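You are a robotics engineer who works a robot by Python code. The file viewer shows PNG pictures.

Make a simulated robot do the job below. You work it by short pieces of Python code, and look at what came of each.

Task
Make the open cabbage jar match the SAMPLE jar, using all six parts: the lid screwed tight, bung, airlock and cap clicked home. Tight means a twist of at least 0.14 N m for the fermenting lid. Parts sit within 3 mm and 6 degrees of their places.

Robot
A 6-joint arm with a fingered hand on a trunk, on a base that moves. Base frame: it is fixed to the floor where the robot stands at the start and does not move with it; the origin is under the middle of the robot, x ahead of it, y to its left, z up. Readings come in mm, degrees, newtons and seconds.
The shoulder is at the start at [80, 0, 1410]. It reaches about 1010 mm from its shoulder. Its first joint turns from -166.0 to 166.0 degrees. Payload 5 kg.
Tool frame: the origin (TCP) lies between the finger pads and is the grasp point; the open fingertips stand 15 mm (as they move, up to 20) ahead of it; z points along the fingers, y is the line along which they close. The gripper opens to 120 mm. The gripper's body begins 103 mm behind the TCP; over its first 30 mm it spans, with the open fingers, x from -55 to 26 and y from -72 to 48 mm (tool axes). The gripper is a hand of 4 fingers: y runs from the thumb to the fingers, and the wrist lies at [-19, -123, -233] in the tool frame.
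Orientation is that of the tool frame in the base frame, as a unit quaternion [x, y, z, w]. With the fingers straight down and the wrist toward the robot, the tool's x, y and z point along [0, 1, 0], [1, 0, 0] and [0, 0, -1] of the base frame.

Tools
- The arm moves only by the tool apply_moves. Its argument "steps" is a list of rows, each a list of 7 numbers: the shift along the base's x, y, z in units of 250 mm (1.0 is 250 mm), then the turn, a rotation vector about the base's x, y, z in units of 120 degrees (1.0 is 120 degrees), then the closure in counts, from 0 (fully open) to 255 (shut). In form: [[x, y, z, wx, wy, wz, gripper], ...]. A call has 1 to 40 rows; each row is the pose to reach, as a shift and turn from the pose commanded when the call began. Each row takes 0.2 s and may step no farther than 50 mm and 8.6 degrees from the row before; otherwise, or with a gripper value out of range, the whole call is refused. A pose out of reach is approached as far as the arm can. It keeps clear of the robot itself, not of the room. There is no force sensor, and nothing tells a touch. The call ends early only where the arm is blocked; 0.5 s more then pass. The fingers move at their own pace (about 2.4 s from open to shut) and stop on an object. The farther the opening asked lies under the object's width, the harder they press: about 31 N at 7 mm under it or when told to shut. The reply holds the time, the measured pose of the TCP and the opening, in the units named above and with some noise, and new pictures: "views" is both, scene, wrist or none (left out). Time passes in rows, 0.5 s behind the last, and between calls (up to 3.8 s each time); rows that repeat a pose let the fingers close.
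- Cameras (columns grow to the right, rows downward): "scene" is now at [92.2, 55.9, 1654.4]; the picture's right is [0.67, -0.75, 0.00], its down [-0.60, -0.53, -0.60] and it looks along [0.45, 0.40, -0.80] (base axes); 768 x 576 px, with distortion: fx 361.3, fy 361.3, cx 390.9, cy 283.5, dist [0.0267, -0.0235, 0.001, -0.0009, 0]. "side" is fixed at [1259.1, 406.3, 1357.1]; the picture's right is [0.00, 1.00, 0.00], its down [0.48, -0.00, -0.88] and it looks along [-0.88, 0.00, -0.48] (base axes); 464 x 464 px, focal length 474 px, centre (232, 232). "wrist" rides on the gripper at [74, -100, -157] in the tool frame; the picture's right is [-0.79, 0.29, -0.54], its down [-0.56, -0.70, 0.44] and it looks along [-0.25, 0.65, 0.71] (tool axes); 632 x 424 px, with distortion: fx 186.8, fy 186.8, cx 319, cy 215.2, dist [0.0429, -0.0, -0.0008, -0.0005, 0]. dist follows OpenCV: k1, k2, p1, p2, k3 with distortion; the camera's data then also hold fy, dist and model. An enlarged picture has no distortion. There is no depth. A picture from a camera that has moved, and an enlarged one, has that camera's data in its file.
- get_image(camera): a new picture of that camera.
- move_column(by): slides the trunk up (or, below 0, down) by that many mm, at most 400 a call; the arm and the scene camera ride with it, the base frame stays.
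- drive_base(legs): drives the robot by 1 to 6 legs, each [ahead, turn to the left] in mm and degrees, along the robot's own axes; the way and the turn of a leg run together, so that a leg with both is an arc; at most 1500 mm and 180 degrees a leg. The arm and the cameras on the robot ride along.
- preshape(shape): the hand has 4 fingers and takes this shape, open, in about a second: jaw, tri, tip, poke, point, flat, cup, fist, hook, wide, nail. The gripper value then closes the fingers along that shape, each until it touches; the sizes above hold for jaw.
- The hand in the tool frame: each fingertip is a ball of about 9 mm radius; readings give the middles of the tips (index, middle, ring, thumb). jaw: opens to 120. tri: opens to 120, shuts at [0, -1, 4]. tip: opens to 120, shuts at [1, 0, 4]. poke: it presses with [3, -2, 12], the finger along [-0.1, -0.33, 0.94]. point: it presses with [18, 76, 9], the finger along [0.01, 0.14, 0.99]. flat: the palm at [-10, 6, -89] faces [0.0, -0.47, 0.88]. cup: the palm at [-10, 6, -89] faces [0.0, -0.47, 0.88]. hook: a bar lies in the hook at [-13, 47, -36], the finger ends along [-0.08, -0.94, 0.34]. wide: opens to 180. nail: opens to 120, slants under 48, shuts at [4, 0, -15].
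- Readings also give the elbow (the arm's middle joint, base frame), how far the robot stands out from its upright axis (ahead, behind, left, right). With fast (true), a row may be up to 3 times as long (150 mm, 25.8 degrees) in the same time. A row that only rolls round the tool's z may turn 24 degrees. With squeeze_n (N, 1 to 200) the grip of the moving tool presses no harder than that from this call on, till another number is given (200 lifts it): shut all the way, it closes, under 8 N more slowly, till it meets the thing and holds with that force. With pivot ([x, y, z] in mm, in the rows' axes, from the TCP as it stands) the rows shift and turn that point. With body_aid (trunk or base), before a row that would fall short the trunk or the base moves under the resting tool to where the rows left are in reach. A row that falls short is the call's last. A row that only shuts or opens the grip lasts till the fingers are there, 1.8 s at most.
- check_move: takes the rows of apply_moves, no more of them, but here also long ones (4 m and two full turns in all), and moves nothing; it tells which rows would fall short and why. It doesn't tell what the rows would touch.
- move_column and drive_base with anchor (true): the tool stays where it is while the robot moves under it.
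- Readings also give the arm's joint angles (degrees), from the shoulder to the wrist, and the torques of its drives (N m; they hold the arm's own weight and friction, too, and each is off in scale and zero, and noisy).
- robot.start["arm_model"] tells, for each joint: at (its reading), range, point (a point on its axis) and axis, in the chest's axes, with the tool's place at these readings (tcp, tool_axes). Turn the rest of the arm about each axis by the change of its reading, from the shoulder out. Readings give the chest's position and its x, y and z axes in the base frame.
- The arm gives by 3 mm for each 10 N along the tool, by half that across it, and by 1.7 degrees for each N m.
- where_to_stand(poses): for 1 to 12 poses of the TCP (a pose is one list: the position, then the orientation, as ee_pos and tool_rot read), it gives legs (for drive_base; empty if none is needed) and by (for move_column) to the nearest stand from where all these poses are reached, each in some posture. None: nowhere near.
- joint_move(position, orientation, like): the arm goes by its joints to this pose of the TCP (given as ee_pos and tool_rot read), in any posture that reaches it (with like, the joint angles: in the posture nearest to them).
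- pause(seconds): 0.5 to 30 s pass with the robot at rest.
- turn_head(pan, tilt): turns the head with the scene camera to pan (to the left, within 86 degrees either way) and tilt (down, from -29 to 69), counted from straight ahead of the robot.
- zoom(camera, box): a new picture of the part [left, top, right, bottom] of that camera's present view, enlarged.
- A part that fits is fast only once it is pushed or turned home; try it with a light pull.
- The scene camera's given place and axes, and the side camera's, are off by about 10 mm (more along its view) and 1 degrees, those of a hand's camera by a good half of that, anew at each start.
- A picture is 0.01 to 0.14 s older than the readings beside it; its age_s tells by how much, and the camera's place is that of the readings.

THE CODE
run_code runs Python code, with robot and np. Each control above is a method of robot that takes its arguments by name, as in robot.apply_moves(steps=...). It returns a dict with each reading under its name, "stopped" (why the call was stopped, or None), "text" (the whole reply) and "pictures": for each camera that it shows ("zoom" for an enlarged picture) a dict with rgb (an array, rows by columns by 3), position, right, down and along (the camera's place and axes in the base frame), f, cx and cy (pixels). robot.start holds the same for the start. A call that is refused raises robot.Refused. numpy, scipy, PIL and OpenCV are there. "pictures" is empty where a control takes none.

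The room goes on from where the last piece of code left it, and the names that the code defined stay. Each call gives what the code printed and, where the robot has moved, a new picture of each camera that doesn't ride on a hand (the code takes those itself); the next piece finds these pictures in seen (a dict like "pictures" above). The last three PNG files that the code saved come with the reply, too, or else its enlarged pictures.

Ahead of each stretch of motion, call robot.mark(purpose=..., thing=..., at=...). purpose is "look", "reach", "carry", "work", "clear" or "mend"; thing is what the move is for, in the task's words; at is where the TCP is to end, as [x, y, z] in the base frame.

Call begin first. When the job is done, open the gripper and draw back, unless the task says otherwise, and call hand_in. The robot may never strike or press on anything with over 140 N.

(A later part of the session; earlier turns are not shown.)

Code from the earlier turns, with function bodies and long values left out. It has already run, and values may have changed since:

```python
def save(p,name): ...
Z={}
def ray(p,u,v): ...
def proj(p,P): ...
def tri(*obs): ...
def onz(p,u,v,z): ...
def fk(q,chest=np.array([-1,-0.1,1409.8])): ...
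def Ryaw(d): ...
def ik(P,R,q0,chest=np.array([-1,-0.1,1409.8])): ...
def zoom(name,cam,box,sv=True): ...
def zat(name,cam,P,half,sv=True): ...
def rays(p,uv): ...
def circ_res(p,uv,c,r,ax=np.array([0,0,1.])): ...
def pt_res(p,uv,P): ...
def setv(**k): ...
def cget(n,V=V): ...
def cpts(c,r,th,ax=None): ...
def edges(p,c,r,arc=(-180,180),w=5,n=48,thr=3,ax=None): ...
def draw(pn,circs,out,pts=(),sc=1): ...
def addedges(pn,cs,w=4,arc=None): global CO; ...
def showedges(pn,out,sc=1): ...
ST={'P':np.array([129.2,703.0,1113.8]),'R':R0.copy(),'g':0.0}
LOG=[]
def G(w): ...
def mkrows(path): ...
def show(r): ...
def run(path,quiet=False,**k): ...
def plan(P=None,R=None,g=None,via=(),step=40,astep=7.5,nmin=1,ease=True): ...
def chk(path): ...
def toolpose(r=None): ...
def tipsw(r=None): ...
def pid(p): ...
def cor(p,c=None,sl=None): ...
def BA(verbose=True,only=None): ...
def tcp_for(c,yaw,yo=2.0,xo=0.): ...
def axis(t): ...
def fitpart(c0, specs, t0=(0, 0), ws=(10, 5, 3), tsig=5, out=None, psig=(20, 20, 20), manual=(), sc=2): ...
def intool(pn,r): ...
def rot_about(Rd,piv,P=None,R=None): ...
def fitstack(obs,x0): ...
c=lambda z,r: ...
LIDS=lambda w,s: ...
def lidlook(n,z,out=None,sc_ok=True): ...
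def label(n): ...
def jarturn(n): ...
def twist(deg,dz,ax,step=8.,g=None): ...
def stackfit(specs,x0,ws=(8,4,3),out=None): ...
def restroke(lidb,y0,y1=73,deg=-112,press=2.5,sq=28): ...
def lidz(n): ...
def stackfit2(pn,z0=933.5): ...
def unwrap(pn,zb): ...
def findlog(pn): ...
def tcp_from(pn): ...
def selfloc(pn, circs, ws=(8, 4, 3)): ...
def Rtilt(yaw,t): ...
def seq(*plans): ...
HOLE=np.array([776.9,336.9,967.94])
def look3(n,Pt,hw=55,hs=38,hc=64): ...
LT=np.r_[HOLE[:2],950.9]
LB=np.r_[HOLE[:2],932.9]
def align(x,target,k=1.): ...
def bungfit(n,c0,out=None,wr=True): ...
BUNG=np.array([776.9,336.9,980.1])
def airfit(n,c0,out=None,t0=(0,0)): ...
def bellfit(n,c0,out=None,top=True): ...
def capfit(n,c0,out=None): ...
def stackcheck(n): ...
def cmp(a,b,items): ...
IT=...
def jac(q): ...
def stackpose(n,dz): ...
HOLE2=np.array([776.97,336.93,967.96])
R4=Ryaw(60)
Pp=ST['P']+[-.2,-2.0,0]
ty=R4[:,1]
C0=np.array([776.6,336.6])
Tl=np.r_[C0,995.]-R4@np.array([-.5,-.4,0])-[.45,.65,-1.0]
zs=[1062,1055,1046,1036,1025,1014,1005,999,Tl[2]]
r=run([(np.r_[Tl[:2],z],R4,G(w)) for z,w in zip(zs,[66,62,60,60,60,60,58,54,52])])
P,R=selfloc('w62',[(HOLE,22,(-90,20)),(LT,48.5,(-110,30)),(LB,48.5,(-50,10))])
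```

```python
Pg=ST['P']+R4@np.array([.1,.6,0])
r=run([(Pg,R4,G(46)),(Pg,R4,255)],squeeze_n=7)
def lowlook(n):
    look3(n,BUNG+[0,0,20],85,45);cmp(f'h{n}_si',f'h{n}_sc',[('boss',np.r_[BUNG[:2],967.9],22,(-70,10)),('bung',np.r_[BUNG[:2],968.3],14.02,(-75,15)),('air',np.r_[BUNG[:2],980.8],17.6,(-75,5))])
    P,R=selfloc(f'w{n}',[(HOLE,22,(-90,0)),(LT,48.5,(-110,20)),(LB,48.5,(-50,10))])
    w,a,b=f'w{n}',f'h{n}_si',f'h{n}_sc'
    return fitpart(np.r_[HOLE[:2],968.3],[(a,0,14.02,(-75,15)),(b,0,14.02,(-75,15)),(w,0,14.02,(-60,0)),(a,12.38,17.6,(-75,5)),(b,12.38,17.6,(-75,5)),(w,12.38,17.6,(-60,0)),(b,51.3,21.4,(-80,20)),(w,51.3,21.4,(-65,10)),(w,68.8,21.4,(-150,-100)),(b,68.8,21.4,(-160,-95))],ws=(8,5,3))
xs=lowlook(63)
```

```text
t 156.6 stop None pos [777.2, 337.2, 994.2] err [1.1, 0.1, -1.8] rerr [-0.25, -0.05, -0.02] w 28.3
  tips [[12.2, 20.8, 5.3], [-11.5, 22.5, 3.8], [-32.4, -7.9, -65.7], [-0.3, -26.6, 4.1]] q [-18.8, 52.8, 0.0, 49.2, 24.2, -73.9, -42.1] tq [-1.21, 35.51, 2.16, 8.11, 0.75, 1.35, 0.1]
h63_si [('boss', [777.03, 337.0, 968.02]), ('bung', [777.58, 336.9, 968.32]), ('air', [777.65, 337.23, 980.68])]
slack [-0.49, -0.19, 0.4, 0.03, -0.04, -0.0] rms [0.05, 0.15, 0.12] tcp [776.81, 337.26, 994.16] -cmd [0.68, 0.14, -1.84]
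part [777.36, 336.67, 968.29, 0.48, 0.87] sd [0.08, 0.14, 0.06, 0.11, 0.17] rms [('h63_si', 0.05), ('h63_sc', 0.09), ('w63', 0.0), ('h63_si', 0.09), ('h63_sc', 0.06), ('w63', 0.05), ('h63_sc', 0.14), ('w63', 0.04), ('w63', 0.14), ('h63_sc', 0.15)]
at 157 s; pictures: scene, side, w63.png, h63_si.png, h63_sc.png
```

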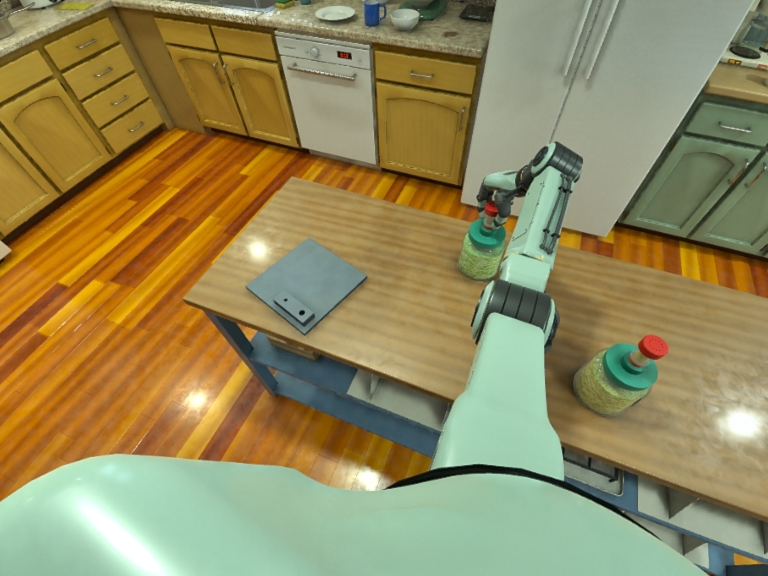

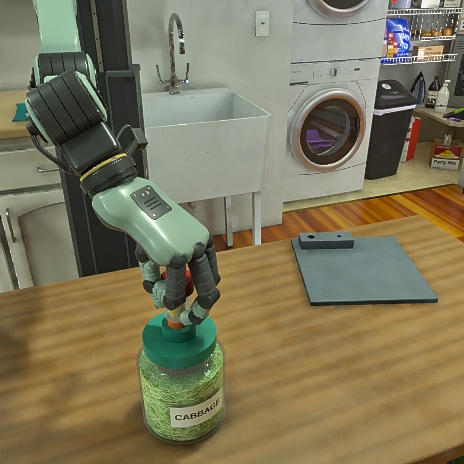

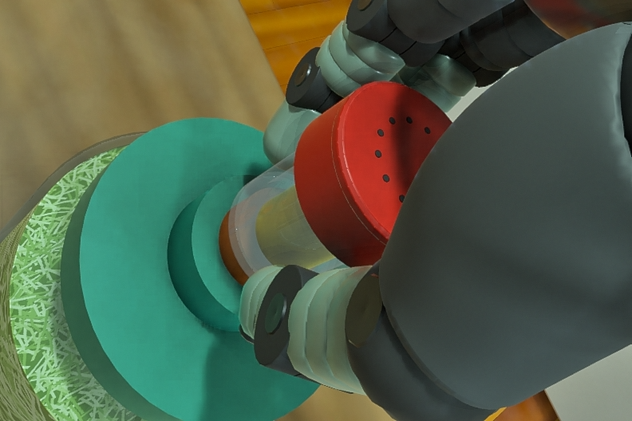

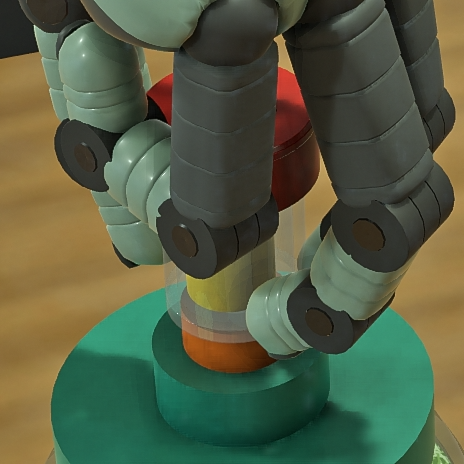

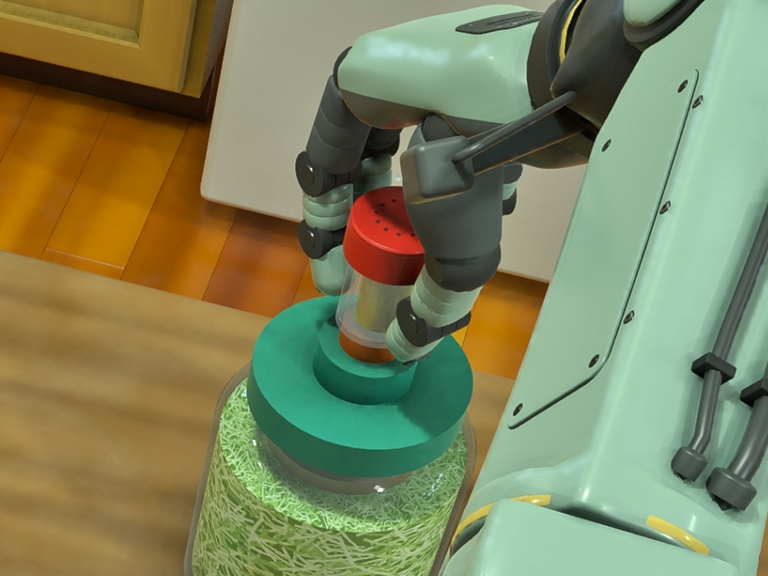

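```python
P5,R5=align(xs,np.r_[HOLE2[:2],971.6],.9)
r=run([(ST['P']+[0,0,2],ST['R'],255),(P5,R5,255)],squeeze_n=28)
def lowlook(n,dz=0):
    look3(n,BUNG+[0,0,20],85,45)
    P,R=selfloc(f'w{n}',[(HOLE,22,(-90,0)),(LT,48.5,(-110,20)),(LB,48.5,(-50,10))])
    w,a,b=f'w{n}',f'h{n}_si',f'h{n}_sc'
    x=fitpart(np.r_[HOLE[:2],968.3+dz],[(a,0,14.02,(-75,15)),(b,0,14.02,(-75,15)),(w,0,14.02,(-60,0)),(a,12.38,17.6,(-75,5)),(b,12.38,17.6,(-75,5)),(w,12.38,17.6,(-60,0)),(b,51.3,21.4,(-80,20)),(w,51.3,21.4,(-65,10)),(w,68.8,21.4,(-150,-100)),(b,68.8,21.4,(-160,-95))],ws=(8,5,3))
    cmp(a,b,[('boss',np.r_[BUNG[:2],967.9],22,(-70,10)),('bung',x[:3],14.02,(-75,15)),('air',x[:3]+[0,0,12.38],17.6,(-75,5))])
    return x
xs=lowlook(64,3.3)
```

```text
t 157.7 stop None pos [776.7, 337.4, 998.0] err [1.2, 0.4, -1.3] rerr [0.04, -0.03, -0.02] w 25.3
  tips [[11.9, 19.7, 5.6], [-12.1, 20.7, 4.7], [-33.1, -6.3, -77.8], [-0.3, -23.1, 2.2]] q [-18.5, 52.0, 0.0, 51.1, 25.1, -74.2, -42.0] tq [-1.22, 36.58, 2.04, 8.27, 0.93, 1.52, 0.07]
slack [-0.47, 0.37, 0.41, -0.04, -0.02, -0.01] rms [0.06, 0.16, 0.07] tcp [776.33, 337.17, 997.72] -cmd [0.79, 0.17, -1.58]
part [777.32, 337.22, 972.21, -0.73, -0.21] sd [0.08, 0.14, 0.06, 0.11, 0.17] rms [('h64_si', 0.05), ('h64_sc', 0.06), ('w64', 0.21), ('h64_si', 0.1), ('h64_sc', 0.05), ('w64', 0.12), ('h64_sc', 0.1), ('w64', 0.04), ('w64', 0.13), ('h64_sc', 0.12)]
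h64_si [('boss', [776.99, 336.97, 968.0]), ('bung', [777.22, 337.19, 972.23]), ('air', [776.95, 337.18, 984.67])]
at 158 s; pictures: scene, side, w64.png, h64_si.png, h64_sc.png
```

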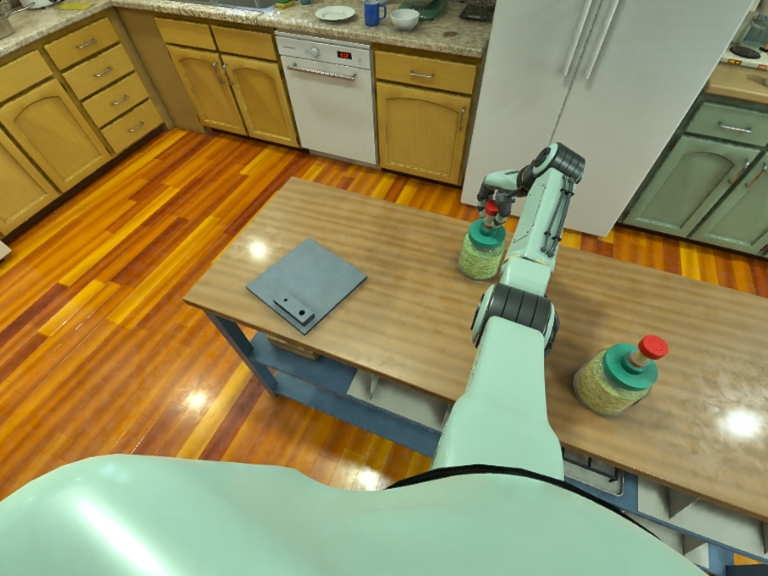

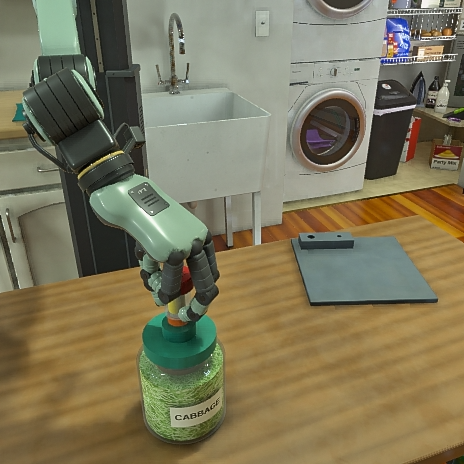

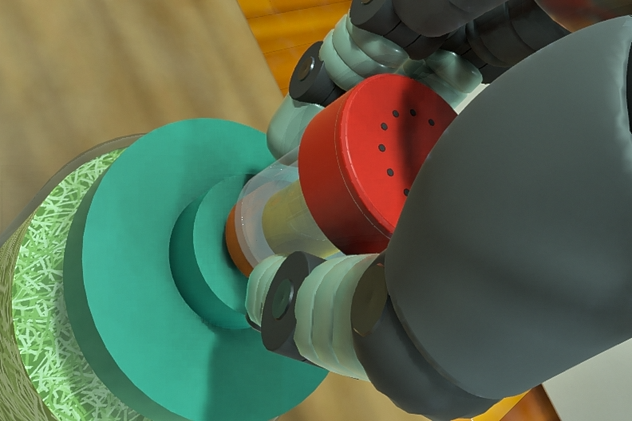

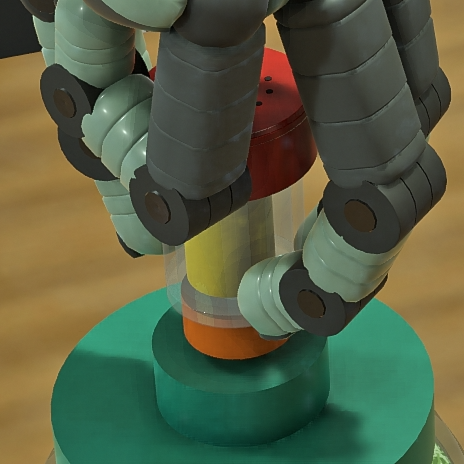

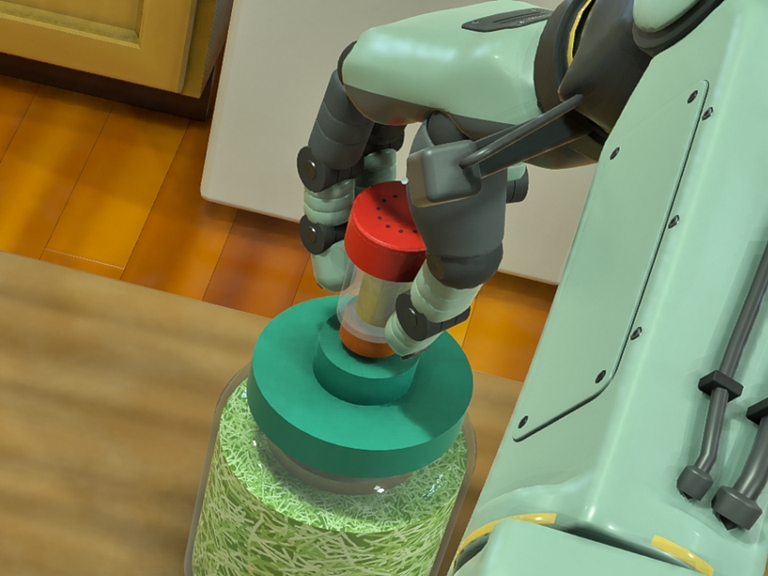

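```python
P6,R6=align(xs,np.r_[HOLE2[:2]+[-.12,0],970.3],.9)
r=run([(P6,R6,255),(P6-[0,0,1.7],R6,255)])
xs=lowlook(65,1.)
```

```text
t 158.5 stop None pos [776.3, 336.9, 995.6] err [0.9, 0.1, -0.1] rerr [-0.07, -0.49, -0.02] w 25.1
  tips [[11.9, 19.7, 5.6], [-12.1, 20.7, 4.7], [-32.7, -5.6, -78.4], [-0.3, -23.1, 2.2]] q [-18.6, 52.4, 0.0, 50.0, 24.8, -74.0, -42.0] tq [-2.04, 35.51, 2.23, 7.93, 0.9, 1.37, 0.13]
slack [-0.86, 0.33, 1.29, -0.03, -0.02, -0.02] rms [0.05, 0.16, 0.08] tcp [775.81, 337.71, 994.97] -cmd [0.44, 0.92, -0.74]
part [776.81, 337.3, 969.35, -0.5, 0.38] sd [0.08, 0.14, 0.06, 0.11, 0.17] rms [('h65_si', 0.08), ('h65_sc', 0.42), ('w65', 0.17), ('h65_si', 0.12), ('h65_sc', 0.07), ('w65', 0.06), ('h65_sc', 0.08), ('w65', 0.06), ('w65', 0.06), ('h65_sc', 0.16)]
h65_si [('boss', [777.03, 336.95, 968.07]), ('bung', [776.7, 337.34, 969.31]), ('air', [776.61, 337.55, 981.82])]
at 158 s; pictures: scene, side, w65.png, h65_si.png, h65_sc.png
```

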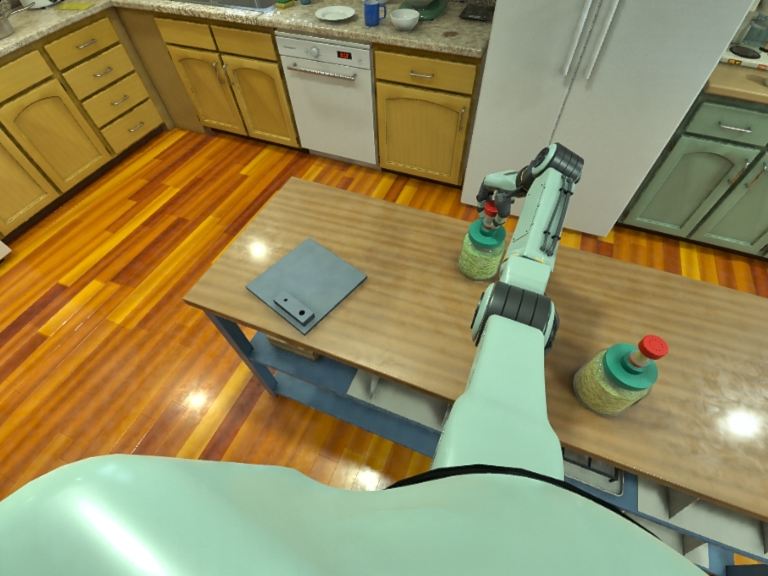

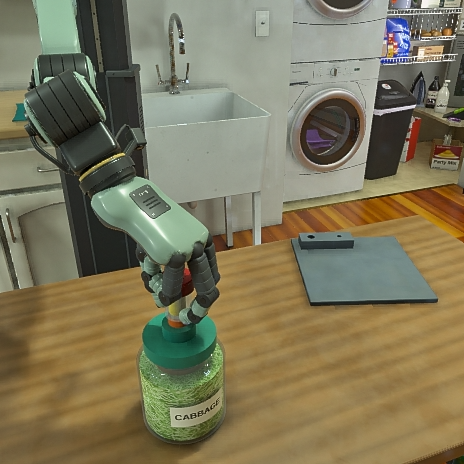

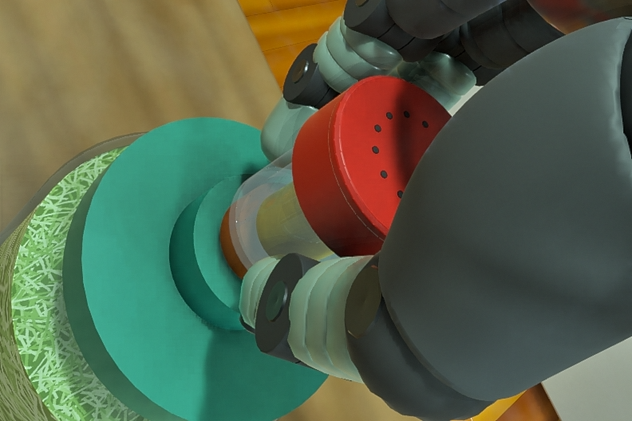

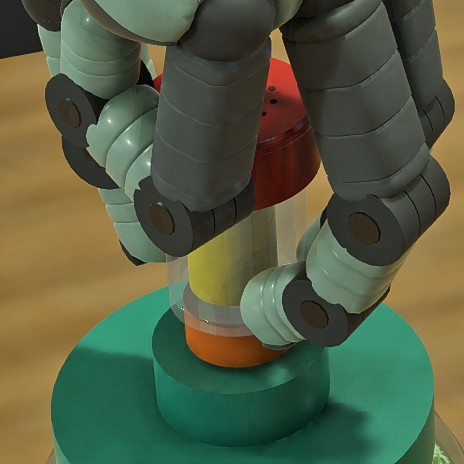

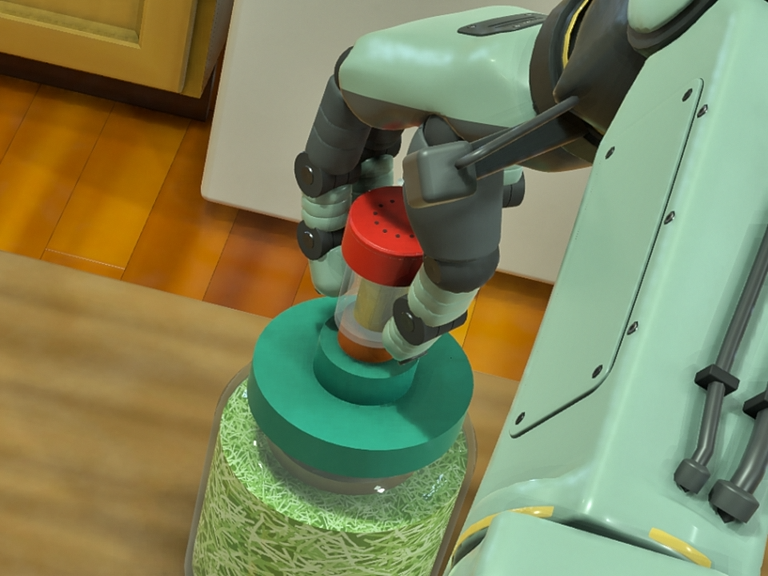

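```python
Pi=ST['P']+[.1,-.5,0];R6=ST['R']
robot.mark(purpose='mend',thing='bung',at=(Pi-[0,0,1]).tolist())
r=run([(Pi-[0,0,d],R6,255) for d in(0.5,2,3.5,5,6.5,8)])
xs=lowlook(66,0)
```

```text
t 159.8 stop None pos [775.7, 337.0, 994.2] err [0.2, 0.7, 6.5] rerr [0.15, -0.55, -0.13] w 23.5
  tips [[11.9, 19.7, 5.6], [-11.1, 21.1, 3.9], [-33.1, -5.2, -78.5], [-0.3, -23.1, 2.2]] q [-18.5, 52.3, 0.0, 49.5, 25.0, -73.3, -42.3] tq [-2.47, 29.06, 2.35, 4.39, 0.21, 1.02, 0.01]
slack [-0.19, 0.74, 0.08, -0.07, -0.01, -0.0] rms [0.04, 0.16, 0.08] tcp [776.41, 336.9, 993.08] -cmd [0.94, 0.6, 5.37]
part [776.97, 337.07, 968.03, -0.09, 0.03] sd [0.08, 0.14, 0.06, 0.11, 0.17] rms [('h66_si', 0.04), ('h66_sc', 0.1), ('w66', 0.01), ('h66_si', 0.1), ('h66_sc', 0.02), ('w66', 0.04), ('h66_sc', 0.12), ('w66', 0.06), ('w66', 0.09), ('h66_sc', 0.15)]
h66_si [('boss', [776.99, 336.99, 967.99]), ('bung', [777.04, 337.15, 968.07]), ('air', [776.94, 337.21, 980.41])]
at 160 s; pictures: scene, side, w66.png, h66_si.png, h66_sc.png
```

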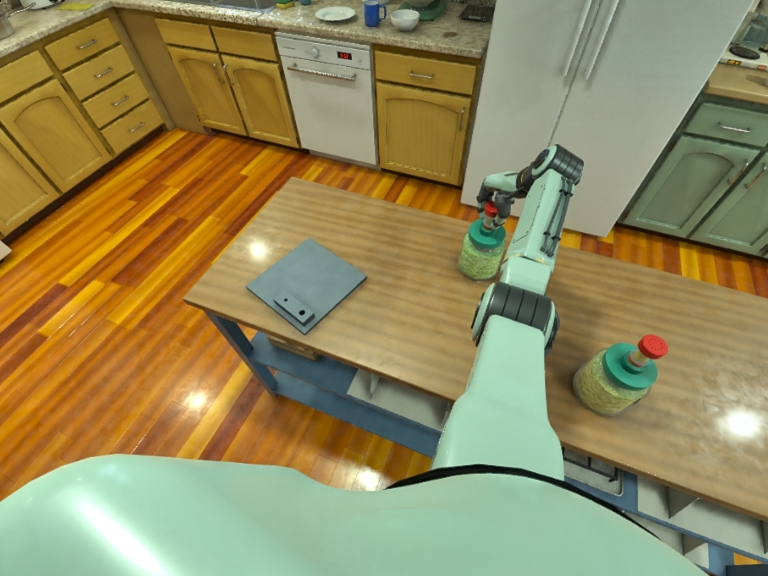

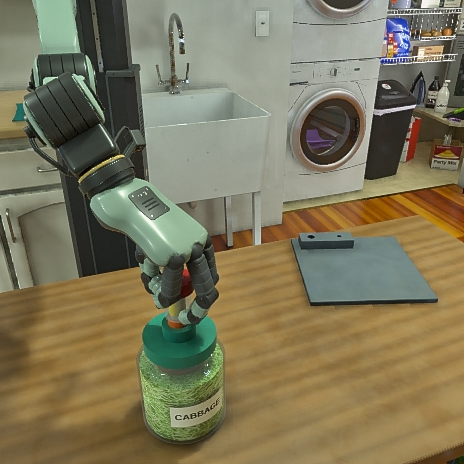

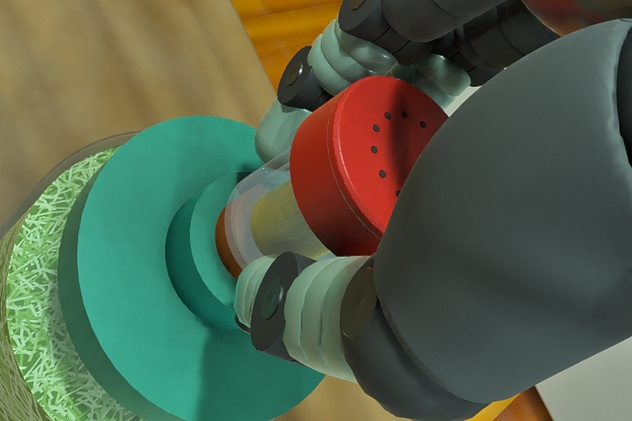

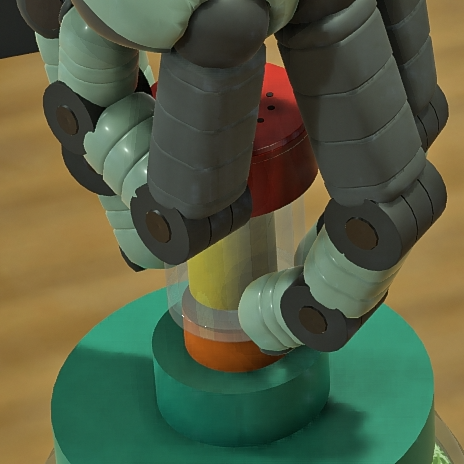

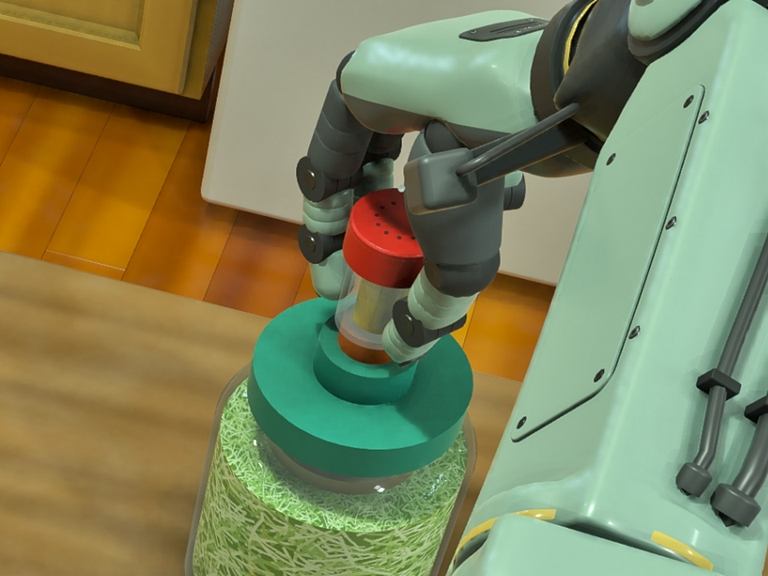

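```python
r=run([(np.r_[Pi[:2],z],R6,255) for z in(991,993.5,995,996.2)])
xs=lowlook(67,.5)
```

```text
t 161.0 stop None pos [776.6, 336.4, 995.1] err [1.1, 0.1, -1.1] rerr [-0.12, -0.24, -0.13] w 23.5
  tips [[10.9, 20.9, 5.5], [-11.1, 21.1, 3.9], [-33.1, -5.2, -78.5], [-0.3, -23.1, 2.2]] q [-18.6, 52.4, 0.0, 50.1, 24.8, -74.1, -42.0] tq [-1.56, 36.54, 1.98, 8.3, 0.89, 1.29, 0.2]
slack [1.33, -0.42, 1.3, 0.07, 0.15, -0.03] rms [0.04, 0.16, 0.14] tcp [775.83, 337.49, 995.5] -cmd [0.36, 1.2, -0.7]
part [776.76, 337.08, 969.74, -1.06, 1.34] sd [0.09, 0.15, 0.06, 0.12, 0.18] rms [('h67_si', 0.08), ('h67_sc', 0.67), ('w67', 0.17), ('h67_si', 0.16), ('h67_sc', 0.11), ('w67', 0.1), ('h67_sc', 0.1), ('w67', 0.04), ('w67', 0.15), ('h67_sc', 0.12)]
h67_si [('boss', [776.96, 336.97, 967.99]), ('bung', [775.68, 336.8, 969.17]), ('air', [776.24, 337.65, 982.28])]
at 161 s; pictures: scene, side, w67.png, h67_si.png, h67_sc.png
```

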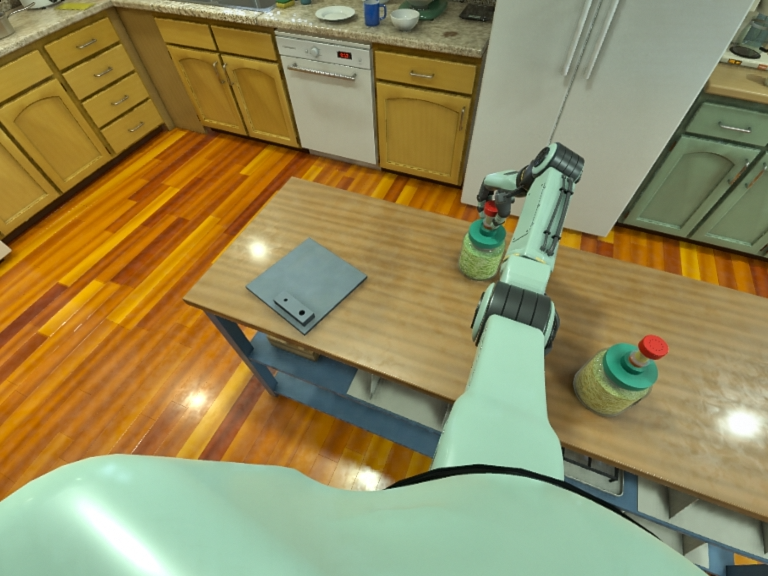

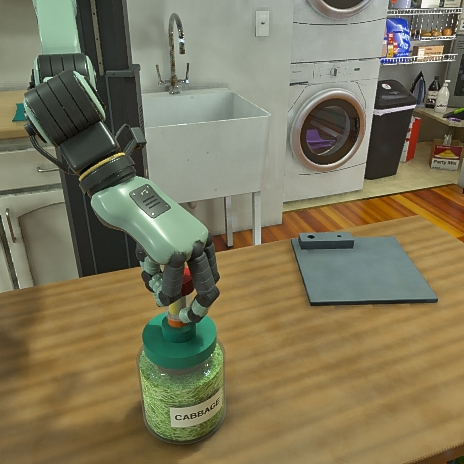

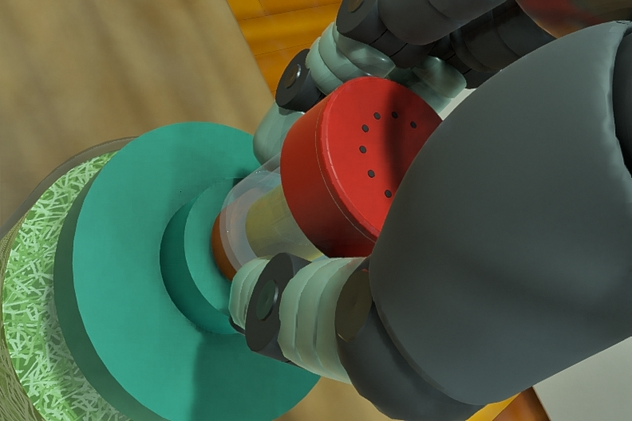

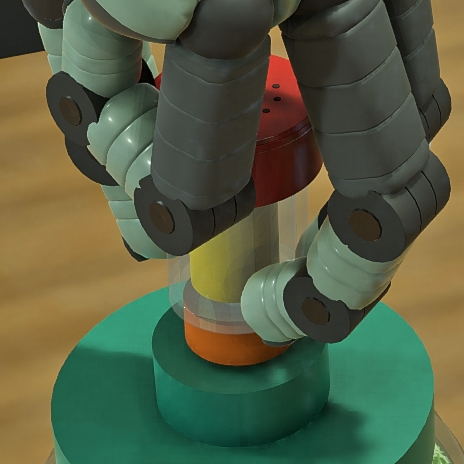

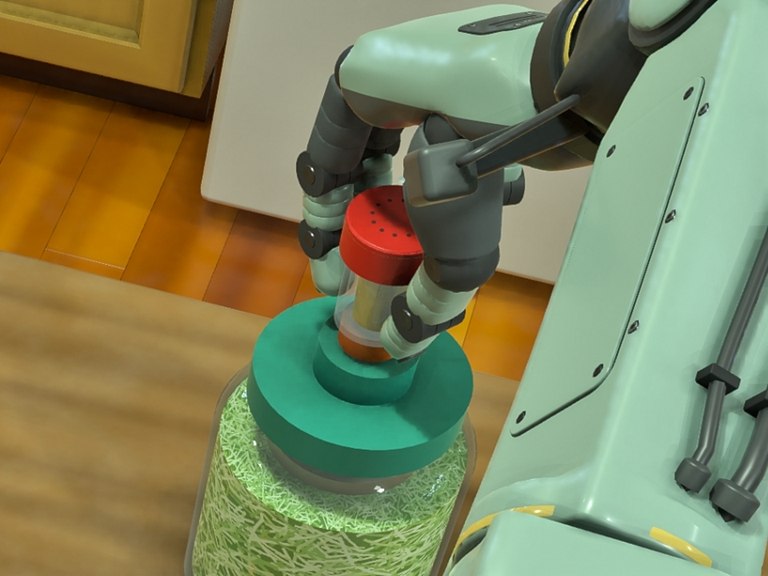

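```python
np.set_printoptions(precision=2,suppress=True,linewidth=200)
for i,(P,R,r) in enumerate(LOG):
    print(i, r['t'], 'cmd',np.round(P,1),'meas',r['ee_pos'],'dz %.1f'%(r['ee_pos'][2]-P[2]),'w',r['grip_width'],r['shape'],'tq',r['joint torques'], r['stopped'])
```

```text
.92, -1.65, 1.29, 0.24] None
12 39.4 cmd [776.9 336.9 967.2] meas [776.0, 336.6, 968.9] dz 1.7 w 33.7 tri tq [-0.45, 35.52, 2.02, 6.94, -1.82, 1.31, 0.28] None
13 47.5 cmd [776.9 336.9 966. ] meas [778.3, 336.7, 967.7] dz 1.7 w 32.4 tri tq [-1.11, 34.08, 2.23, 6.47, -1.47, 0.52, 0.16] None
14 54.4 cmd [776.9 336.9 962.6] meas [776.8, 335.6, 966.5] dz 3.9 w 32.5 tri tq [-1.71, 32.14, 2.07, 7.12, -0.67, 1.97, 0.29] None
15 56.1 cmd [776.9 336.9 962.2] meas [775.4, 334.4, 965.4] dz 3.2 w 31.8 tri tq [-1.65, 34.18, 1.86, 6.95, -1.03, 1.85, 0.28] None
16 62.6 cmd [776.9 336.9 961.8] meas [778.4, 338.2, 965.1] dz 3.3 w 31.8 tri tq [-1.07, 29.25, 2.48, 6.4, -0.31, 1.17, 0.07] None
17 64.0 cmd [776.9 336.9 961.5] meas [778.5, 336.7, 965.3] dz 3.8 w 31.8 tri tq [-1.91, 29.23, 2.16, 6.38, -0.17, 1.14, 0.1] None
18 65.2 cmd [776.9 336.9 961.2] meas [778.1, 337.2, 963.9] dz 2.7 w 33.3 tri tq [-2.21, 29.79, 2.02, 6.23, -0.48, 1.01, 0.17] None
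19 66.4 cmd [776.9 336.9 961. ] meas [778.5, 337.5, 963.7] dz 2.7 w 32.0 tri tq [-1.83, 31.42, 2.19, 5.79, -0.84, 0.32, 0.32] None
20 67.4 cmd [776.9 336.9 961. ] meas [778.5, 337.2, 963.6] dz 2.6 w 31.6 tri tq [-0.85, 32.49, 2.2, 5.41, -0.96, 0.68, 0.41] None
21 69.7 cmd [776.9 336.9 996.4] meas [777.2, 334.8, 996.2] dz -0.1 w 55.4 tri tq [-1.62, 36.35, 2.2, 7.95, -1.61, 0.98, 0.17] None
22 73.1 cmd [308.4 581.3 878.5] meas [309.1, 583.4, 876.3] dz -2.2 w 44.0 tri tq [-1.01, 26.79, 1.9, 7.91, -1.58, 1.03, 0.12] None
23 74.4 cmd [308.1 580.3 851. ] meas [308.1, 580.4, 850.6] dz -0.4 w 38.6 tri tq [-1.15, 26.99, 1.88, 7.33, -1.71, 0.99, 0.16] None
24 76.3 cmd [308.9 580.9 849. ] meas [309.7, 582.1, 849.2] dz 0.2 w 19.2 tri tq [-1.07, 26.73, 2.24, 7.83, -1.71, 0.88, 0.15] None
25 80.6 cmd [ 777.3  337.6 1010. ] meas [778.1, 338.2, 1010.2] dz 0.2 w 19.9 tri tq [-1.57, 35.44, 1.99, 8.5, 0.66, 1.45, 0.17] None
26 81.8 cmd [776.2 336.5 992.5] meas [777.5, 335.3, 993.3] dz 0.8 w 19.9 tri tq [-1.25, 35.56, 2.16, 8.45, 0.8, 1.39, 0.12] None
27 82.7 cmd [776.1 336.4 986. ] meas [776.3, 335.6, 985.7] dz -0.3 w 20.0 tri tq [-1.2, 35.17, 2.45, 8.38, 0.8, 1.35, 0.19] None
28 84.0 cmd [776.1 336.4 975.2] meas [776.4, 335.9, 979.6] dz 4.4 w 18.3 tri tq [0.03, 30.2, 2.08, 5.49, -0.37, 1.16, -0.07] None
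29 84.7 cmd [776.1 336.4 982.8] meas [775.7, 336.8, 980.0] dz -2.8 w 17.7 tri tq [-1.38, 37.42, 2.37, 9.1, 1.01, 1.7, 0.14] None
30 86.9 cmd [ 776.1  336.4 1010.9] meas [778.0, 337.4, 1011.9] dz 1.0 w 44.3 tri tq [-1.03, 35.09, 2.08, 8.07, 0.9, 1.41, 0.12] None
31 90.5 cmd [305.4 645.8 909.7] meas [307.3, 646.2, 910.8] dz 1.1 w 55.0 tri tq [-1.36, 30.55, 2.3, 7.91, -1.59, 0.79, 0.14] None
32 92.8 cmd [305.4 645.8 864.7] meas [305.3, 645.7, 864.0] dz -0.7 w 29.8 tri tq [-1.12, 30.86, 2.14, 7.65, -1.62, 0.82, 0.19] None
33 97.3 cmd [ 776.8  337.6 1034. ] meas [778.1, 338.5, 1032.3] dz -1.7 w 26.9 tri tq [-1.9, 36.41, 2.24, 8.58, 0.79, 1.38, 0.11] None
34 98.1 cmd [ 776.   336.4 1026.6] meas [776.5, 337.2, 1025.2] dz -1.4 w 26.9 tri tq [-1.51, 36.21, 2.13, 7.97, 0.82, 1.46, 0.14] None
35 99.9 cmd [ 776.5  336.4 1002.5] meas [777.5, 337.0, 1008.3] dz 5.8 w 25.1 tri tq [-1.71, 29.26, 2.28, 5.51, -0.02, 1.23, 0.0] None
36 100.5 cmd [ 776.5  336.4 1010.8] meas [775.8, 336.8, 1007.6] dz -3.2 w 24.9 tri tq [-1.39, 37.72, 2.26, 9.46, 0.87, 1.43, 0.2] None
37 103.0 cmd [ 776.5  336.4 1057.2] meas [778.6, 335.1, 1057.9] dz 0.7 w 50.6 tri tq [-1.84, 36.12, 2.41, 7.91, 0.82, 1.47, 0.1] None
38 106.8 cmd [293.7 699.4 885. ] meas [293.6, 698.4, 883.3] dz -1.7 w 38.9 tri tq [-1.3, 33.52, 2.3, 8.15, -1.53, 0.8, 0.07] None
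39 108.0 cmd [293.7 699.4 860. ] meas [294.4, 699.1, 859.5] dz -0.5 w 28.9 tri tq [-1.76, 33.38, 2.21, 7.86, -1.6, 0.64, 0.11] None
40 109.1 cmd [293.7 699.4 860. ] meas [294.3, 699.0, 859.3] dz -0.7 w 12.1 tri tq [-1.46, 33.84, 2.26, 7.64, -1.61, 0.73, 0.14] None
41 113.8 cmd [ 776.5  337.  1080. ] meas [776.1, 336.3, 1079.5] dz -0.5 w 11.6 tri tq [-1.32, 36.13, 2.16, 8.31, 0.75, 1.48, 0.19] None
42 115.4 cmd [ 775.8  335.4 1042.9] meas [776.6, 335.9, 1041.0] dz -1.9 w 10.3 tri tq [-1.31, 35.89, 2.19, 8.51, 0.8, 1.42, 0.14] None
43 117.3 cmd [ 775.8  335.7 1066.9] meas [776.5, 335.3, 1065.7] dz -1.2 w 31.2 tri tq [-1.37, 36.42, 2.25, 8.15, 0.83, 1.45, 0.12] None
44 120.9 cmd [372.6 586.3 862.2] meas [372.3, 588.2, 861.5] dz -0.7 w 58.7 tri tq [-0.82, 25.85, 2.18, 9.12, -0.18, 1.73, 0.15] None
45 123.5 cmd [372.6 586.3 830.2] meas [373.5, 587.6, 828.8] dz -1.4 w 33.9 tri tq [-1.21, 26.04, 2.26, 8.69, -0.26, 1.76, 0.17] None
46 127.1 cmd [ 776.4  337.3 1055. ] meas [778.3, 338.0, 1055.8] dz 0.8 w 33.2 tri tq [-1.37, 36.11, 2.24, 8.36, 0.64, 1.44, 0.16] None
47 128.2 cmd [ 776.3  336.8 1044. ] meas [776.1, 336.3, 1043.8] dz -0.2 w 33.2 tri tq [-1.11, 36.29, 2.26, 8.55, 0.9, 1.58, 0.16] None
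48 129.8 cmd [ 776.5  337.2 1026.9] meas [776.8, 336.6, 1033.8] dz 6.9 w 30.6 tri tq [-1.35, 28.11, 1.9, 4.43, -0.08, 0.85, 0.0] None
49 130.6 cmd [ 776.5  337.2 1036.2] meas [778.3, 335.4, 1035.0] dz -1.2 w 30.3 tri tq [-1.6, 35.35, 2.12, 8.42, 0.93, 1.45, 0.21] None
50 131.5 cmd [ 776.3  337.  1022.9] meas [776.5, 337.1, 1031.5] dz 8.6 w 30.7 tri tq [-2.78, 24.16, 2.26, 3.24, -0.17, 0.56, 0.01] None
51 132.4 cmd [ 776.3  337.  1035.8] meas [776.1, 337.1, 1034.3] dz -1.5 w 30.2 tri tq [-1.72, 35.95, 2.31, 8.63, 0.93, 1.72, 0.1] None
52 133.5 cmd [ 777.2  336.6 1025.4] meas [777.6, 338.2, 1032.3] dz 6.9 w 29.9 tri tq [-1.52, 28.22, 2.31, 4.52, -0.1, 0.78, -0.03] None
53 134.5 cmd [ 777.2  336.6 1034.6] meas [776.9, 336.3, 1033.8] dz -0.8 w 29.5 tri tq [-1.26, 36.85, 2.16, 8.29, 0.66, 1.41, 0.15] None
54 135.4 cmd [ 777.   336.6 1046. ] meas [778.0, 337.2, 1046.0] dz 0.0 w 29.5 tri tq [-1.31, 36.19, 2.18, 8.12, 0.8, 1.44, 0.17] None
55 136.4 cmd [ 776.4  336.4 1038.7] meas [776.9, 335.3, 1037.9] dz -0.8 w 29.5 tri tq [-1.6, 36.71, 2.04, 8.36, 0.84, 1.42, 0.14] None
56 137.8 cmd [ 776.3  336.5 1026.5] meas [778.3, 336.8, 1032.0] dz 5.5 w 29.5 tri tq [-1.33, 27.56, 2.12, 4.69, -0.2, 0.31, 0.03] None
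57 138.8 cmd [ 776.3  336.5 1019.5] meas [777.6, 336.8, 1032.0] dz 12.5 w 29.6 tri tq [-1.1, 20.71, 1.93, 0.89, -1.28, -0.48, -0.06] None
58 140.1 cmd [ 776.3  336.5 1035.2] meas [776.7, 336.2, 1035.4] dz 0.2 w 29.3 tri tq [-1.36, 36.04, 2.03, 8.03, 0.81, 1.36, 0.15] None
59 142.2 cmd [ 776.5  336.6 1036.5] meas [777.1, 336.7, 1036.6] dz 0.1 w 29.0 tri tq [-1.16, 35.74, 2.24, 8.56, 0.84, 1.41, 0.14] None
60 144.5 cmd [ 776.8  336.5 1059.7] meas [777.6, 337.9, 1060.1] dz 0.4 w 52.4 tri tq [-1.41, 36.81, 2.09, 8.0, 0.84, 1.38, 0.17] None
61 145.3 cmd [ 779.7  336.2 1068.5] meas [781.1, 338.1, 1069.0] dz 0.5 w 52.4 tri tq [-1.59, 35.69, 2.33, 8.27, 0.59, 1.31, 0.15] None
62 148.0 cmd [ 779.7  336.2 1054.5] meas [779.7, 334.9, 1053.5] dz -1.0 w 0.0 poke tq [-1.07, 36.14, 2.17, 8.62, 0.73, 1.41, 0.15] None
63 149.7 cmd [ 779.8  334.7 1044. ] meas [780.5, 334.7, 1049.1] dz 5.1 w 0.0 poke tq [-1.13, 29.5, 2.3, 5.35, -0.01, 0.56, 0.1] None
64 150.9 cmd [ 779.5  334.2 1059.5] meas [780.6, 334.7, 1059.0] dz -0.5 w 0.0 poke tq [-1.35, 35.9, 2.05, 8.1, 0.67, 1.29, 0.15] None
65 151.5 cmd [ 775.9  336.5 1066. ] meas [776.3, 336.4, 1067.5] dz 1.5 w 0.0 poke tq [-1.45, 36.66, 2.39, 8.06, 0.68, 1.5, 0.19] None
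66 154.8 cmd [775.9 336.5 996. ] meas [775.8, 336.4, 995.1] dz -0.9 w 51.5 tri tq [-1.25, 35.4, 2.41, 8.49, 0.7, 1.36, 0.21] None
67 156.6 cmd [776.1 337.1 996. ] meas [777.2, 337.2, 994.2] dz -1.8 w 28.3 tri tq [-1.21, 35.51, 2.16, 8.11, 0.75, 1.35, 0.1] None
68 157.7 cmd [775.5 337.  999.3] meas [776.7, 337.4, 998.0] dz -1.3 w 25.3 tri tq [-1.22, 36.58, 2.04, 8.27, 0.93, 1.52, 0.07] None
69 158.5 cmd [775.4 336.8 995.7] meas [776.3, 336.9, 995.6] dz -0.1 w 25.1 tri tq [-2.04, 35.51, 2.23, 7.93, 0.9, 1.37, 0.13] None
70 159.8 cmd [775.5 336.3 987.7] meas [775.7, 337.0, 994.2] dz 6.5 w 23.5 tri tq [-2.47, 29.06, 2.35, 4.39, 0.21, 1.02, 0.01] None
71 161.0 cmd [775.5 336.3 996.2] meas [776.6, 336.4, 995.1] dz -1.1 w 23.5 tri tq [-1.56, 36.54, 1.98, 8.3, 0.89, 1.29, 0.2] None
at 161 s; pictures: none, as the robot has not moved
```

```python
am=robot.start['arm_model']; print(am)
from scipy.spatial.transform import Rotation as Rot
for i in [27,28,29,34,35,36,47,48,49,50,51,52,53,55,56,57,58,62,63,64,67,68,69,70,71]:
    P,R,r=LOG[i]
    e=Rot.from_matrix(Rot.from_quat(r['tool_rot']).as_matrix()@R.T).as_rotvec()*180/np.pi
    print(i,np.array(r['ee_pos'])-P,e,r['joint angles'],r['fingertips'][0],r['fingertips'][1],r['fingertips'][3])
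```

```text
{'at': [-96.12, 58.2, 0.0, 58.47, -41.13, -114.56, 77.69], 'range': [[-164.0, 164.0], [-66.0, 124.0], [0.0, 0.0], [2.0, 147.0], [-164.0, 164.0], [-115.0, 115.0], [-172.0, 172.0]], 'point': [[80.0, -0.4, 105.1], [80.0, -0.4, 0.1], [68.9, 102.8, -64.3], [40.9, 364.0, -181.5], [28.7, 477.9, -167.2], [6.7, 683.2, -63.5], [48.8, 683.2, -119.4]], 'axis': [[0.0, 0.0003, -1.0], [0.9943, 0.1066, 0.0001], [0.0, 0.0, 0.0], [0.9943, 0.1066, 0.0001], [-0.0953, 0.8884, 0.449], [0.7803, -0.2134, 0.5878], [0.6018, 0.0003, -0.7987]], 'slides': [False, False, False, False, False, False, False], 'tcp': [129.6, 702.8, -296.5], 'tool_axes': [[0.0, 1.0, 0.0004], [1.0, 0.0, -0.0001], [-0.0001, 0.0004, -1.0]]}
27 [ 0.23 -0.82 -0.28] [ 0.06  0.03 -0.02] [-17.6, 51.2, 0.0, 49.8, 27.8, -72.2, -43.6] [11.8, 17.2, 5.4] [-11.6, 18.2, 4.0] [0.5, -20.9, 3.0]
28 [ 0.33 -0.52  4.43] [ 0.25 -0.14 -0.03] [-17.7, 51.3, 0.0, 48.3, 28.1, -70.9, -44.3] [10.7, 17.0, 4.1] [-11.9, 17.5, 3.7] [0.3, -19.8, 2.9]
29 [-0.37  0.38 -2.77] [-0.05  0.07 -0.13] [-17.7, 51.2, 0.0, 49.2, 27.8, -71.6, -43.8] [10.7, 15.8, 3.8] [-11.9, 17.5, 3.7] [0.3, -19.8, 2.9]
34 [ 0.55  0.82 -1.38] [ 0.1  -0.01 -0.27] [-18.4, 53.0, 0.0, 53.6, 25.1, -77.6, -40.3] [10.9, 20.9, 4.9] [-12.4, 20.8, 4.4] [0.4, -23.9, 3.3]
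35 [1.   0.65 5.83] [ 0.29 -0.18 -0.27] [-18.3, 52.7, 0.0, 51.0, 25.5, -74.9, -41.7] [10.9, 20.9, 4.9] [-12.4, 20.8, 4.4] [0.4, -23.9, 3.3]
36 [-0.7   0.45 -3.17] [ 0.1  -0.01 -0.27] [-18.3, 52.6, 0.0, 51.6, 25.3, -75.6, -41.3] [10.9, 20.9, 4.9] [-12.4, 20.8, 4.4] [0.4, -23.9, 3.3]
47 [-0.22 -0.52 -0.19] [ 0.03 -0.15 -0.02] [-18.2, 52.8, 0.0, 56.7, 25.2, -79.2, -39.7] [11.3, 23.4, 4.9] [-11.7, 24.2, 4.9] [0.4, -27.4, 2.6]
48 [ 0.28 -0.62  6.93] [ 0.12 -0.29 -0.16] [-18.3, 52.5, 0.0, 55.4, 25.4, -77.5, -40.5] [11.9, 24.0, 5.1] [-11.3, 24.1, 4.6] [-0.3, -27.6, 3.0]
49 [ 1.78 -1.82 -1.19] [ 0.04 -0.15 -0.16] [-18.3, 52.7, 0.0, 55.7, 25.3, -78.1, -40.2] [11.9, 24.0, 5.1] [-10.8, 23.2, 4.6] [0.9, -28.0, 2.7]
50 [0.18 0.08 8.63] [ 0.33 -0.35 -0.02] [-18.2, 52.4, 0.0, 55.1, 25.5, -77.1, -40.6] [11.0, 24.1, 4.5] [-12.4, 23.3, 5.0] [2.0, -26.5, 2.8]
51 [-0.22  0.08 -1.49] [-0.02  0.1  -0.13] [-18.3, 52.5, 0.0, 55.9, 25.2, -78.2, -40.1] [11.0, 24.1, 4.5] [-12.4, 23.3, 5.0] [0.7, -27.3, 3.2]
52 [0.35 1.6  6.9 ] [ 0.26 -0.19 -0.14] [-18.1, 53.4, 0.0, 53.4, 25.9, -77.4, -40.5] [11.0, 24.1, 4.5] [-11.5, 22.7, 4.1] [0.7, -27.3, 3.2]
53 [-0.35 -0.3  -0.8 ] [ 0.1   0.1  -0.11] [-18.1, 53.3, 0.0, 54.1, 25.8, -78.2, -40.2] [11.0, 24.1, 4.5] [-11.2, 24.0, 4.5] [0.0, -27.0, 3.0]
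55 [ 0.46 -1.12 -0.75] [ 0.15 -0.28  0.  ] [-17.9, 53.6, 0.0, 54.1, 26.3, -78.6, -40.0] [11.0, 24.1, 4.5] [-10.8, 24.1, 5.1] [0.0, -27.0, 3.0]
56 [1.96 0.33 5.48] [ 0.18 -0.16 -0.25] [-17.9, 53.5, 0.0, 53.2, 26.2, -77.8, -40.4] [11.0, 24.1, 4.5] [-11.6, 23.6, 3.9] [0.0, -27.0, 3.0]
57 [ 1.26  0.33 12.48] [ 0.31 -0.56 -0.14] [-17.9, 53.5, 0.0, 52.9, 26.4, -77.1, -40.7] [11.0, 24.1, 4.5] [-11.6, 23.6, 3.9] [0.0, -27.0, 3.0]
58 [ 0.36 -0.27  0.2 ] [-0.01  0.01 -0.13] [-18.0, 53.6, 0.0, 53.7, 26.1, -78.6, -40.0] [12.2, 24.1, 5.1] [-11.6, 23.6, 3.9] [0.0, -27.0, 3.0]
62 [ 0.   -1.28 -1.  ] [ 0.    0.   -0.13] [-18.5, 55.4, 0.0, 54.0, 23.6, -80.8, -39.2] [4.3, 1.4, 4.6] [-12.5, -4.2, -56.2] [7.4, -3.5, -47.6]
63 [0.72 0.03 5.1 ] [ 0.13 -0.39 -0.13] [-18.5, 55.1, 0.0, 53.5, 23.9, -79.8, -39.7] [4.0, -0.4, 4.4] [-12.5, -4.2, -56.2] [7.4, -3.5, -47.6]
64 [ 1.1   0.52 -0.5 ] [-0.25 -0.05 -0.02] [-18.5, 55.5, 0.0, 54.6, 23.6, -81.4, -39.0] [4.4, -0.8, 2.9] [-12.5, -4.2, -56.2] [7.0, -4.8, -48.1]
67 [ 1.07  0.08 -1.8 ] [-0.25 -0.05 -0.02] [-18.8, 52.8, 0.0, 49.2, 24.2, -73.9, -42.1] [12.2, 20.8, 5.3] [-11.5, 22.5, 3.8] [-0.3, -26.6, 4.1]
68 [ 1.17  0.4  -1.3 ] [ 0.04 -0.03 -0.02] [-18.5, 52.0, 0.0, 51.1, 25.1, -74.2, -42.0] [11.9, 19.7, 5.6] [-12.1, 20.7, 4.7] [-0.3, -23.1, 2.2]
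69 [ 0.93  0.1  -0.11] [-0.07 -0.49 -0.02] [-18.6, 52.4, 0.0, 50.0, 24.8, -74.0, -42.0] [11.9, 19.7, 5.6] [-12.1, 20.7, 4.7] [-0.3, -23.1, 2.2]
70 [0.23 0.7  6.49] [ 0.15 -0.55 -0.13] [-18.5, 52.3, 0.0, 49.5, 25.0, -73.3, -42.3] [11.9, 19.7, 5.6] [-11.1, 21.1, 3.9] [-0.3, -23.1, 2.2]
71 [ 1.13  0.1  -1.1 ] [-0.12 -0.24 -0.13] [-18.6, 52.4, 0.0, 50.1, 24.8, -74.1, -42.0] [10.9, 20.9, 5.5] [-11.1, 21.1, 3.9] [-0.3, -23.1, 2.2]
at 161 s; pictures: none, as the robot has not moved
```

```python
def fk(q,chest=np.array([0,0,1410.])):
    Rm=np.eye(3); t=np.zeros(3); pts=[];axs=[]
    for j in range(7):
        a=np.array(am['axis'][j]); p=np.array(am['point'][j])
        pts.append(Rm@p+t+chest); axs.append(Rm@a)
        if np.linalg.norm(a)<.5: continue
        Rj=Rot.from_rotvec(a/np.linalg.norm(a)*np.radians(q[j]-am['at'][j])).as_matrix()
        t=Rm@(p-Rj@p)+t; Rm=Rm@Rj
    return Rm@np.array(am['tcp'])+t+chest, np.array(pts),np.array(axs)
def JT(q,at):
    tcp,pts,axs=fk(q)
    A=np.zeros((7,6))
    for j in range(7):
        A[j,:3]=np.cross(axs[j],(at-pts[j])/1000); A[j,3:]=axs[j]
    return A
r=LOG[71][2]; print(fk(r['joint angles'])[0], r['ee_pos'])
B=np.array([776.95,336.93,968.])
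print(JT(r['joint angles'],B))
free=[25,26,27,30,33,34,37,41,42,43,46,47,54,55,58,59,60,61,62,64,65,66,67,68,69,71]
T=np.array([LOG[i][2]['joint torques'] for i in free]); print(T.mean(0),T.std(0))
t0=T.mean(0); sg=T.std(0)
for i in [28,29,35,36,48,49,50,51,52,53,56,57,63,70,71]:
    r=LOG[i][2]; A=JT(r['joint angles'],B); k=[0,1,3,4,5,6]
    d=np.array(r['joint torques'])-t0
    W=A[k]/sg[k,None]; 
    # force only at TCP
    A2=JT(r['joint angles'],np.array(r['ee_pos']))[k][:,:3]/sg[k,None]
    f,res,_,_=np.linalg.lstsq(A2,d[k]/sg[k],rcond=None)
    w=np.linalg.solve(A[k],d[k])
    print(i,'full',w,' F only',f,'res',res)
print('sd full',np.sqrt(np.diag(np.linalg.inv(W.T@W))),'sd F',np.sqrt(np.diag(np.linalg.inv(A2.T@A2))))
```

```text
[775.75 336.96 996.29] [776.6, 336.4, 995.1]
[[ 0.34 -0.7  -0.    0.    0.   -1.  ]
 [ 0.42  0.14  0.77  0.32 -0.95 -0.  ]
 [-0.    0.    0.    0.    0.    0.  ]
 [ 0.21  0.07  0.42  0.32 -0.95 -0.  ]
 [-0.11  0.25  0.1   0.93  0.31  0.22]
 [ 0.26  0.08  0.08  0.38 -0.83 -0.41]
 [-0.04  0.04  0.01  0.3   0.53 -0.79]]
[-1.4  36.01  2.19  8.27  0.79  1.41  0.15] [0.25 0.47 0.13 0.22 0.09 0.07 0.03]
28 full [-1.63 -2.37 -7.37  0.34 -0.78 -0.33]  F only [ 1.76 -1.12 -7.6 ] res [3.19]
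29 full [ 0.15  0.05  1.59  0.09 -0.1  -0.  ]  F only [0.58 0.29 1.61] res [0.76]
35 full [-5.21 -0.98 -8.23  0.45 -1.84 -0.76]  F only [ 1.96  1.19 -8.66] res [10.05]
36 full [-2.53 -0.82  3.15 -0.07 -0.52 -0.29]  F only [-0.67 -0.66  2.79] res [3.55]
48 full [ -2.12  -0.66 -10.33   0.46  -0.91  -0.3 ]  F only [  1.22   0.72 -10.05] res [3.95]
49 full [-3.21 -0.75 -0.3   0.41 -0.94 -0.36]  F only [-0.09  0.5   0.  ] res [4.85]
50 full [ -8.85  -0.76 -14.27   0.79  -2.82  -1.07]  F only [  1.     2.43 -14.11] res [20.99]
51 full [-1.7  -0.05 -0.2   0.28 -0.76 -0.22]  F only [ 1.06  0.95 -0.08] res [4.36]
52 full [-2.62 -0.66 -9.92  0.36 -0.95 -0.3 ]  F only [ 0.77  0.57 -9.83] res [4.47]
53 full [ 2.69  0.76  0.64 -0.42  0.8   0.24]  F only [ 0.02 -0.41  0.38] res [3.07]
56 full [-7.63 -2.72 -9.03  0.61 -1.96 -0.74]  F only [-1.13 -0.74 -9.06] res [8.36]
57 full [ -7.32  -2.82 -17.89   0.46  -1.83  -0.8 ]  F only [ -1.2   -1.13 -18.04] res [11.06]
63 full [-4.51 -1.9  -7.33  0.41 -1.21 -0.46]  F only [-0.77 -0.78 -7.23] res [4.47]
70 full [  1.38   2.08 -10.13  -0.     0.04   0.09]  F only [  1.25   2.13 -10.09] res [2.45]
71 full [ 1.22  0.58  0.59 -0.17  0.49  0.17]  F only [-0.74 -0.09  0.71] res [1.32]
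sd full [2.43 0.89 0.53 0.24 0.62 0.26] sd F [0.31 0.31 0.47]
at 161 s; pictures: none, as the robot has not moved
```

View /tmp/none.png

```text
The path /tmp/none.png does not exist. Please provide a valid path.
```

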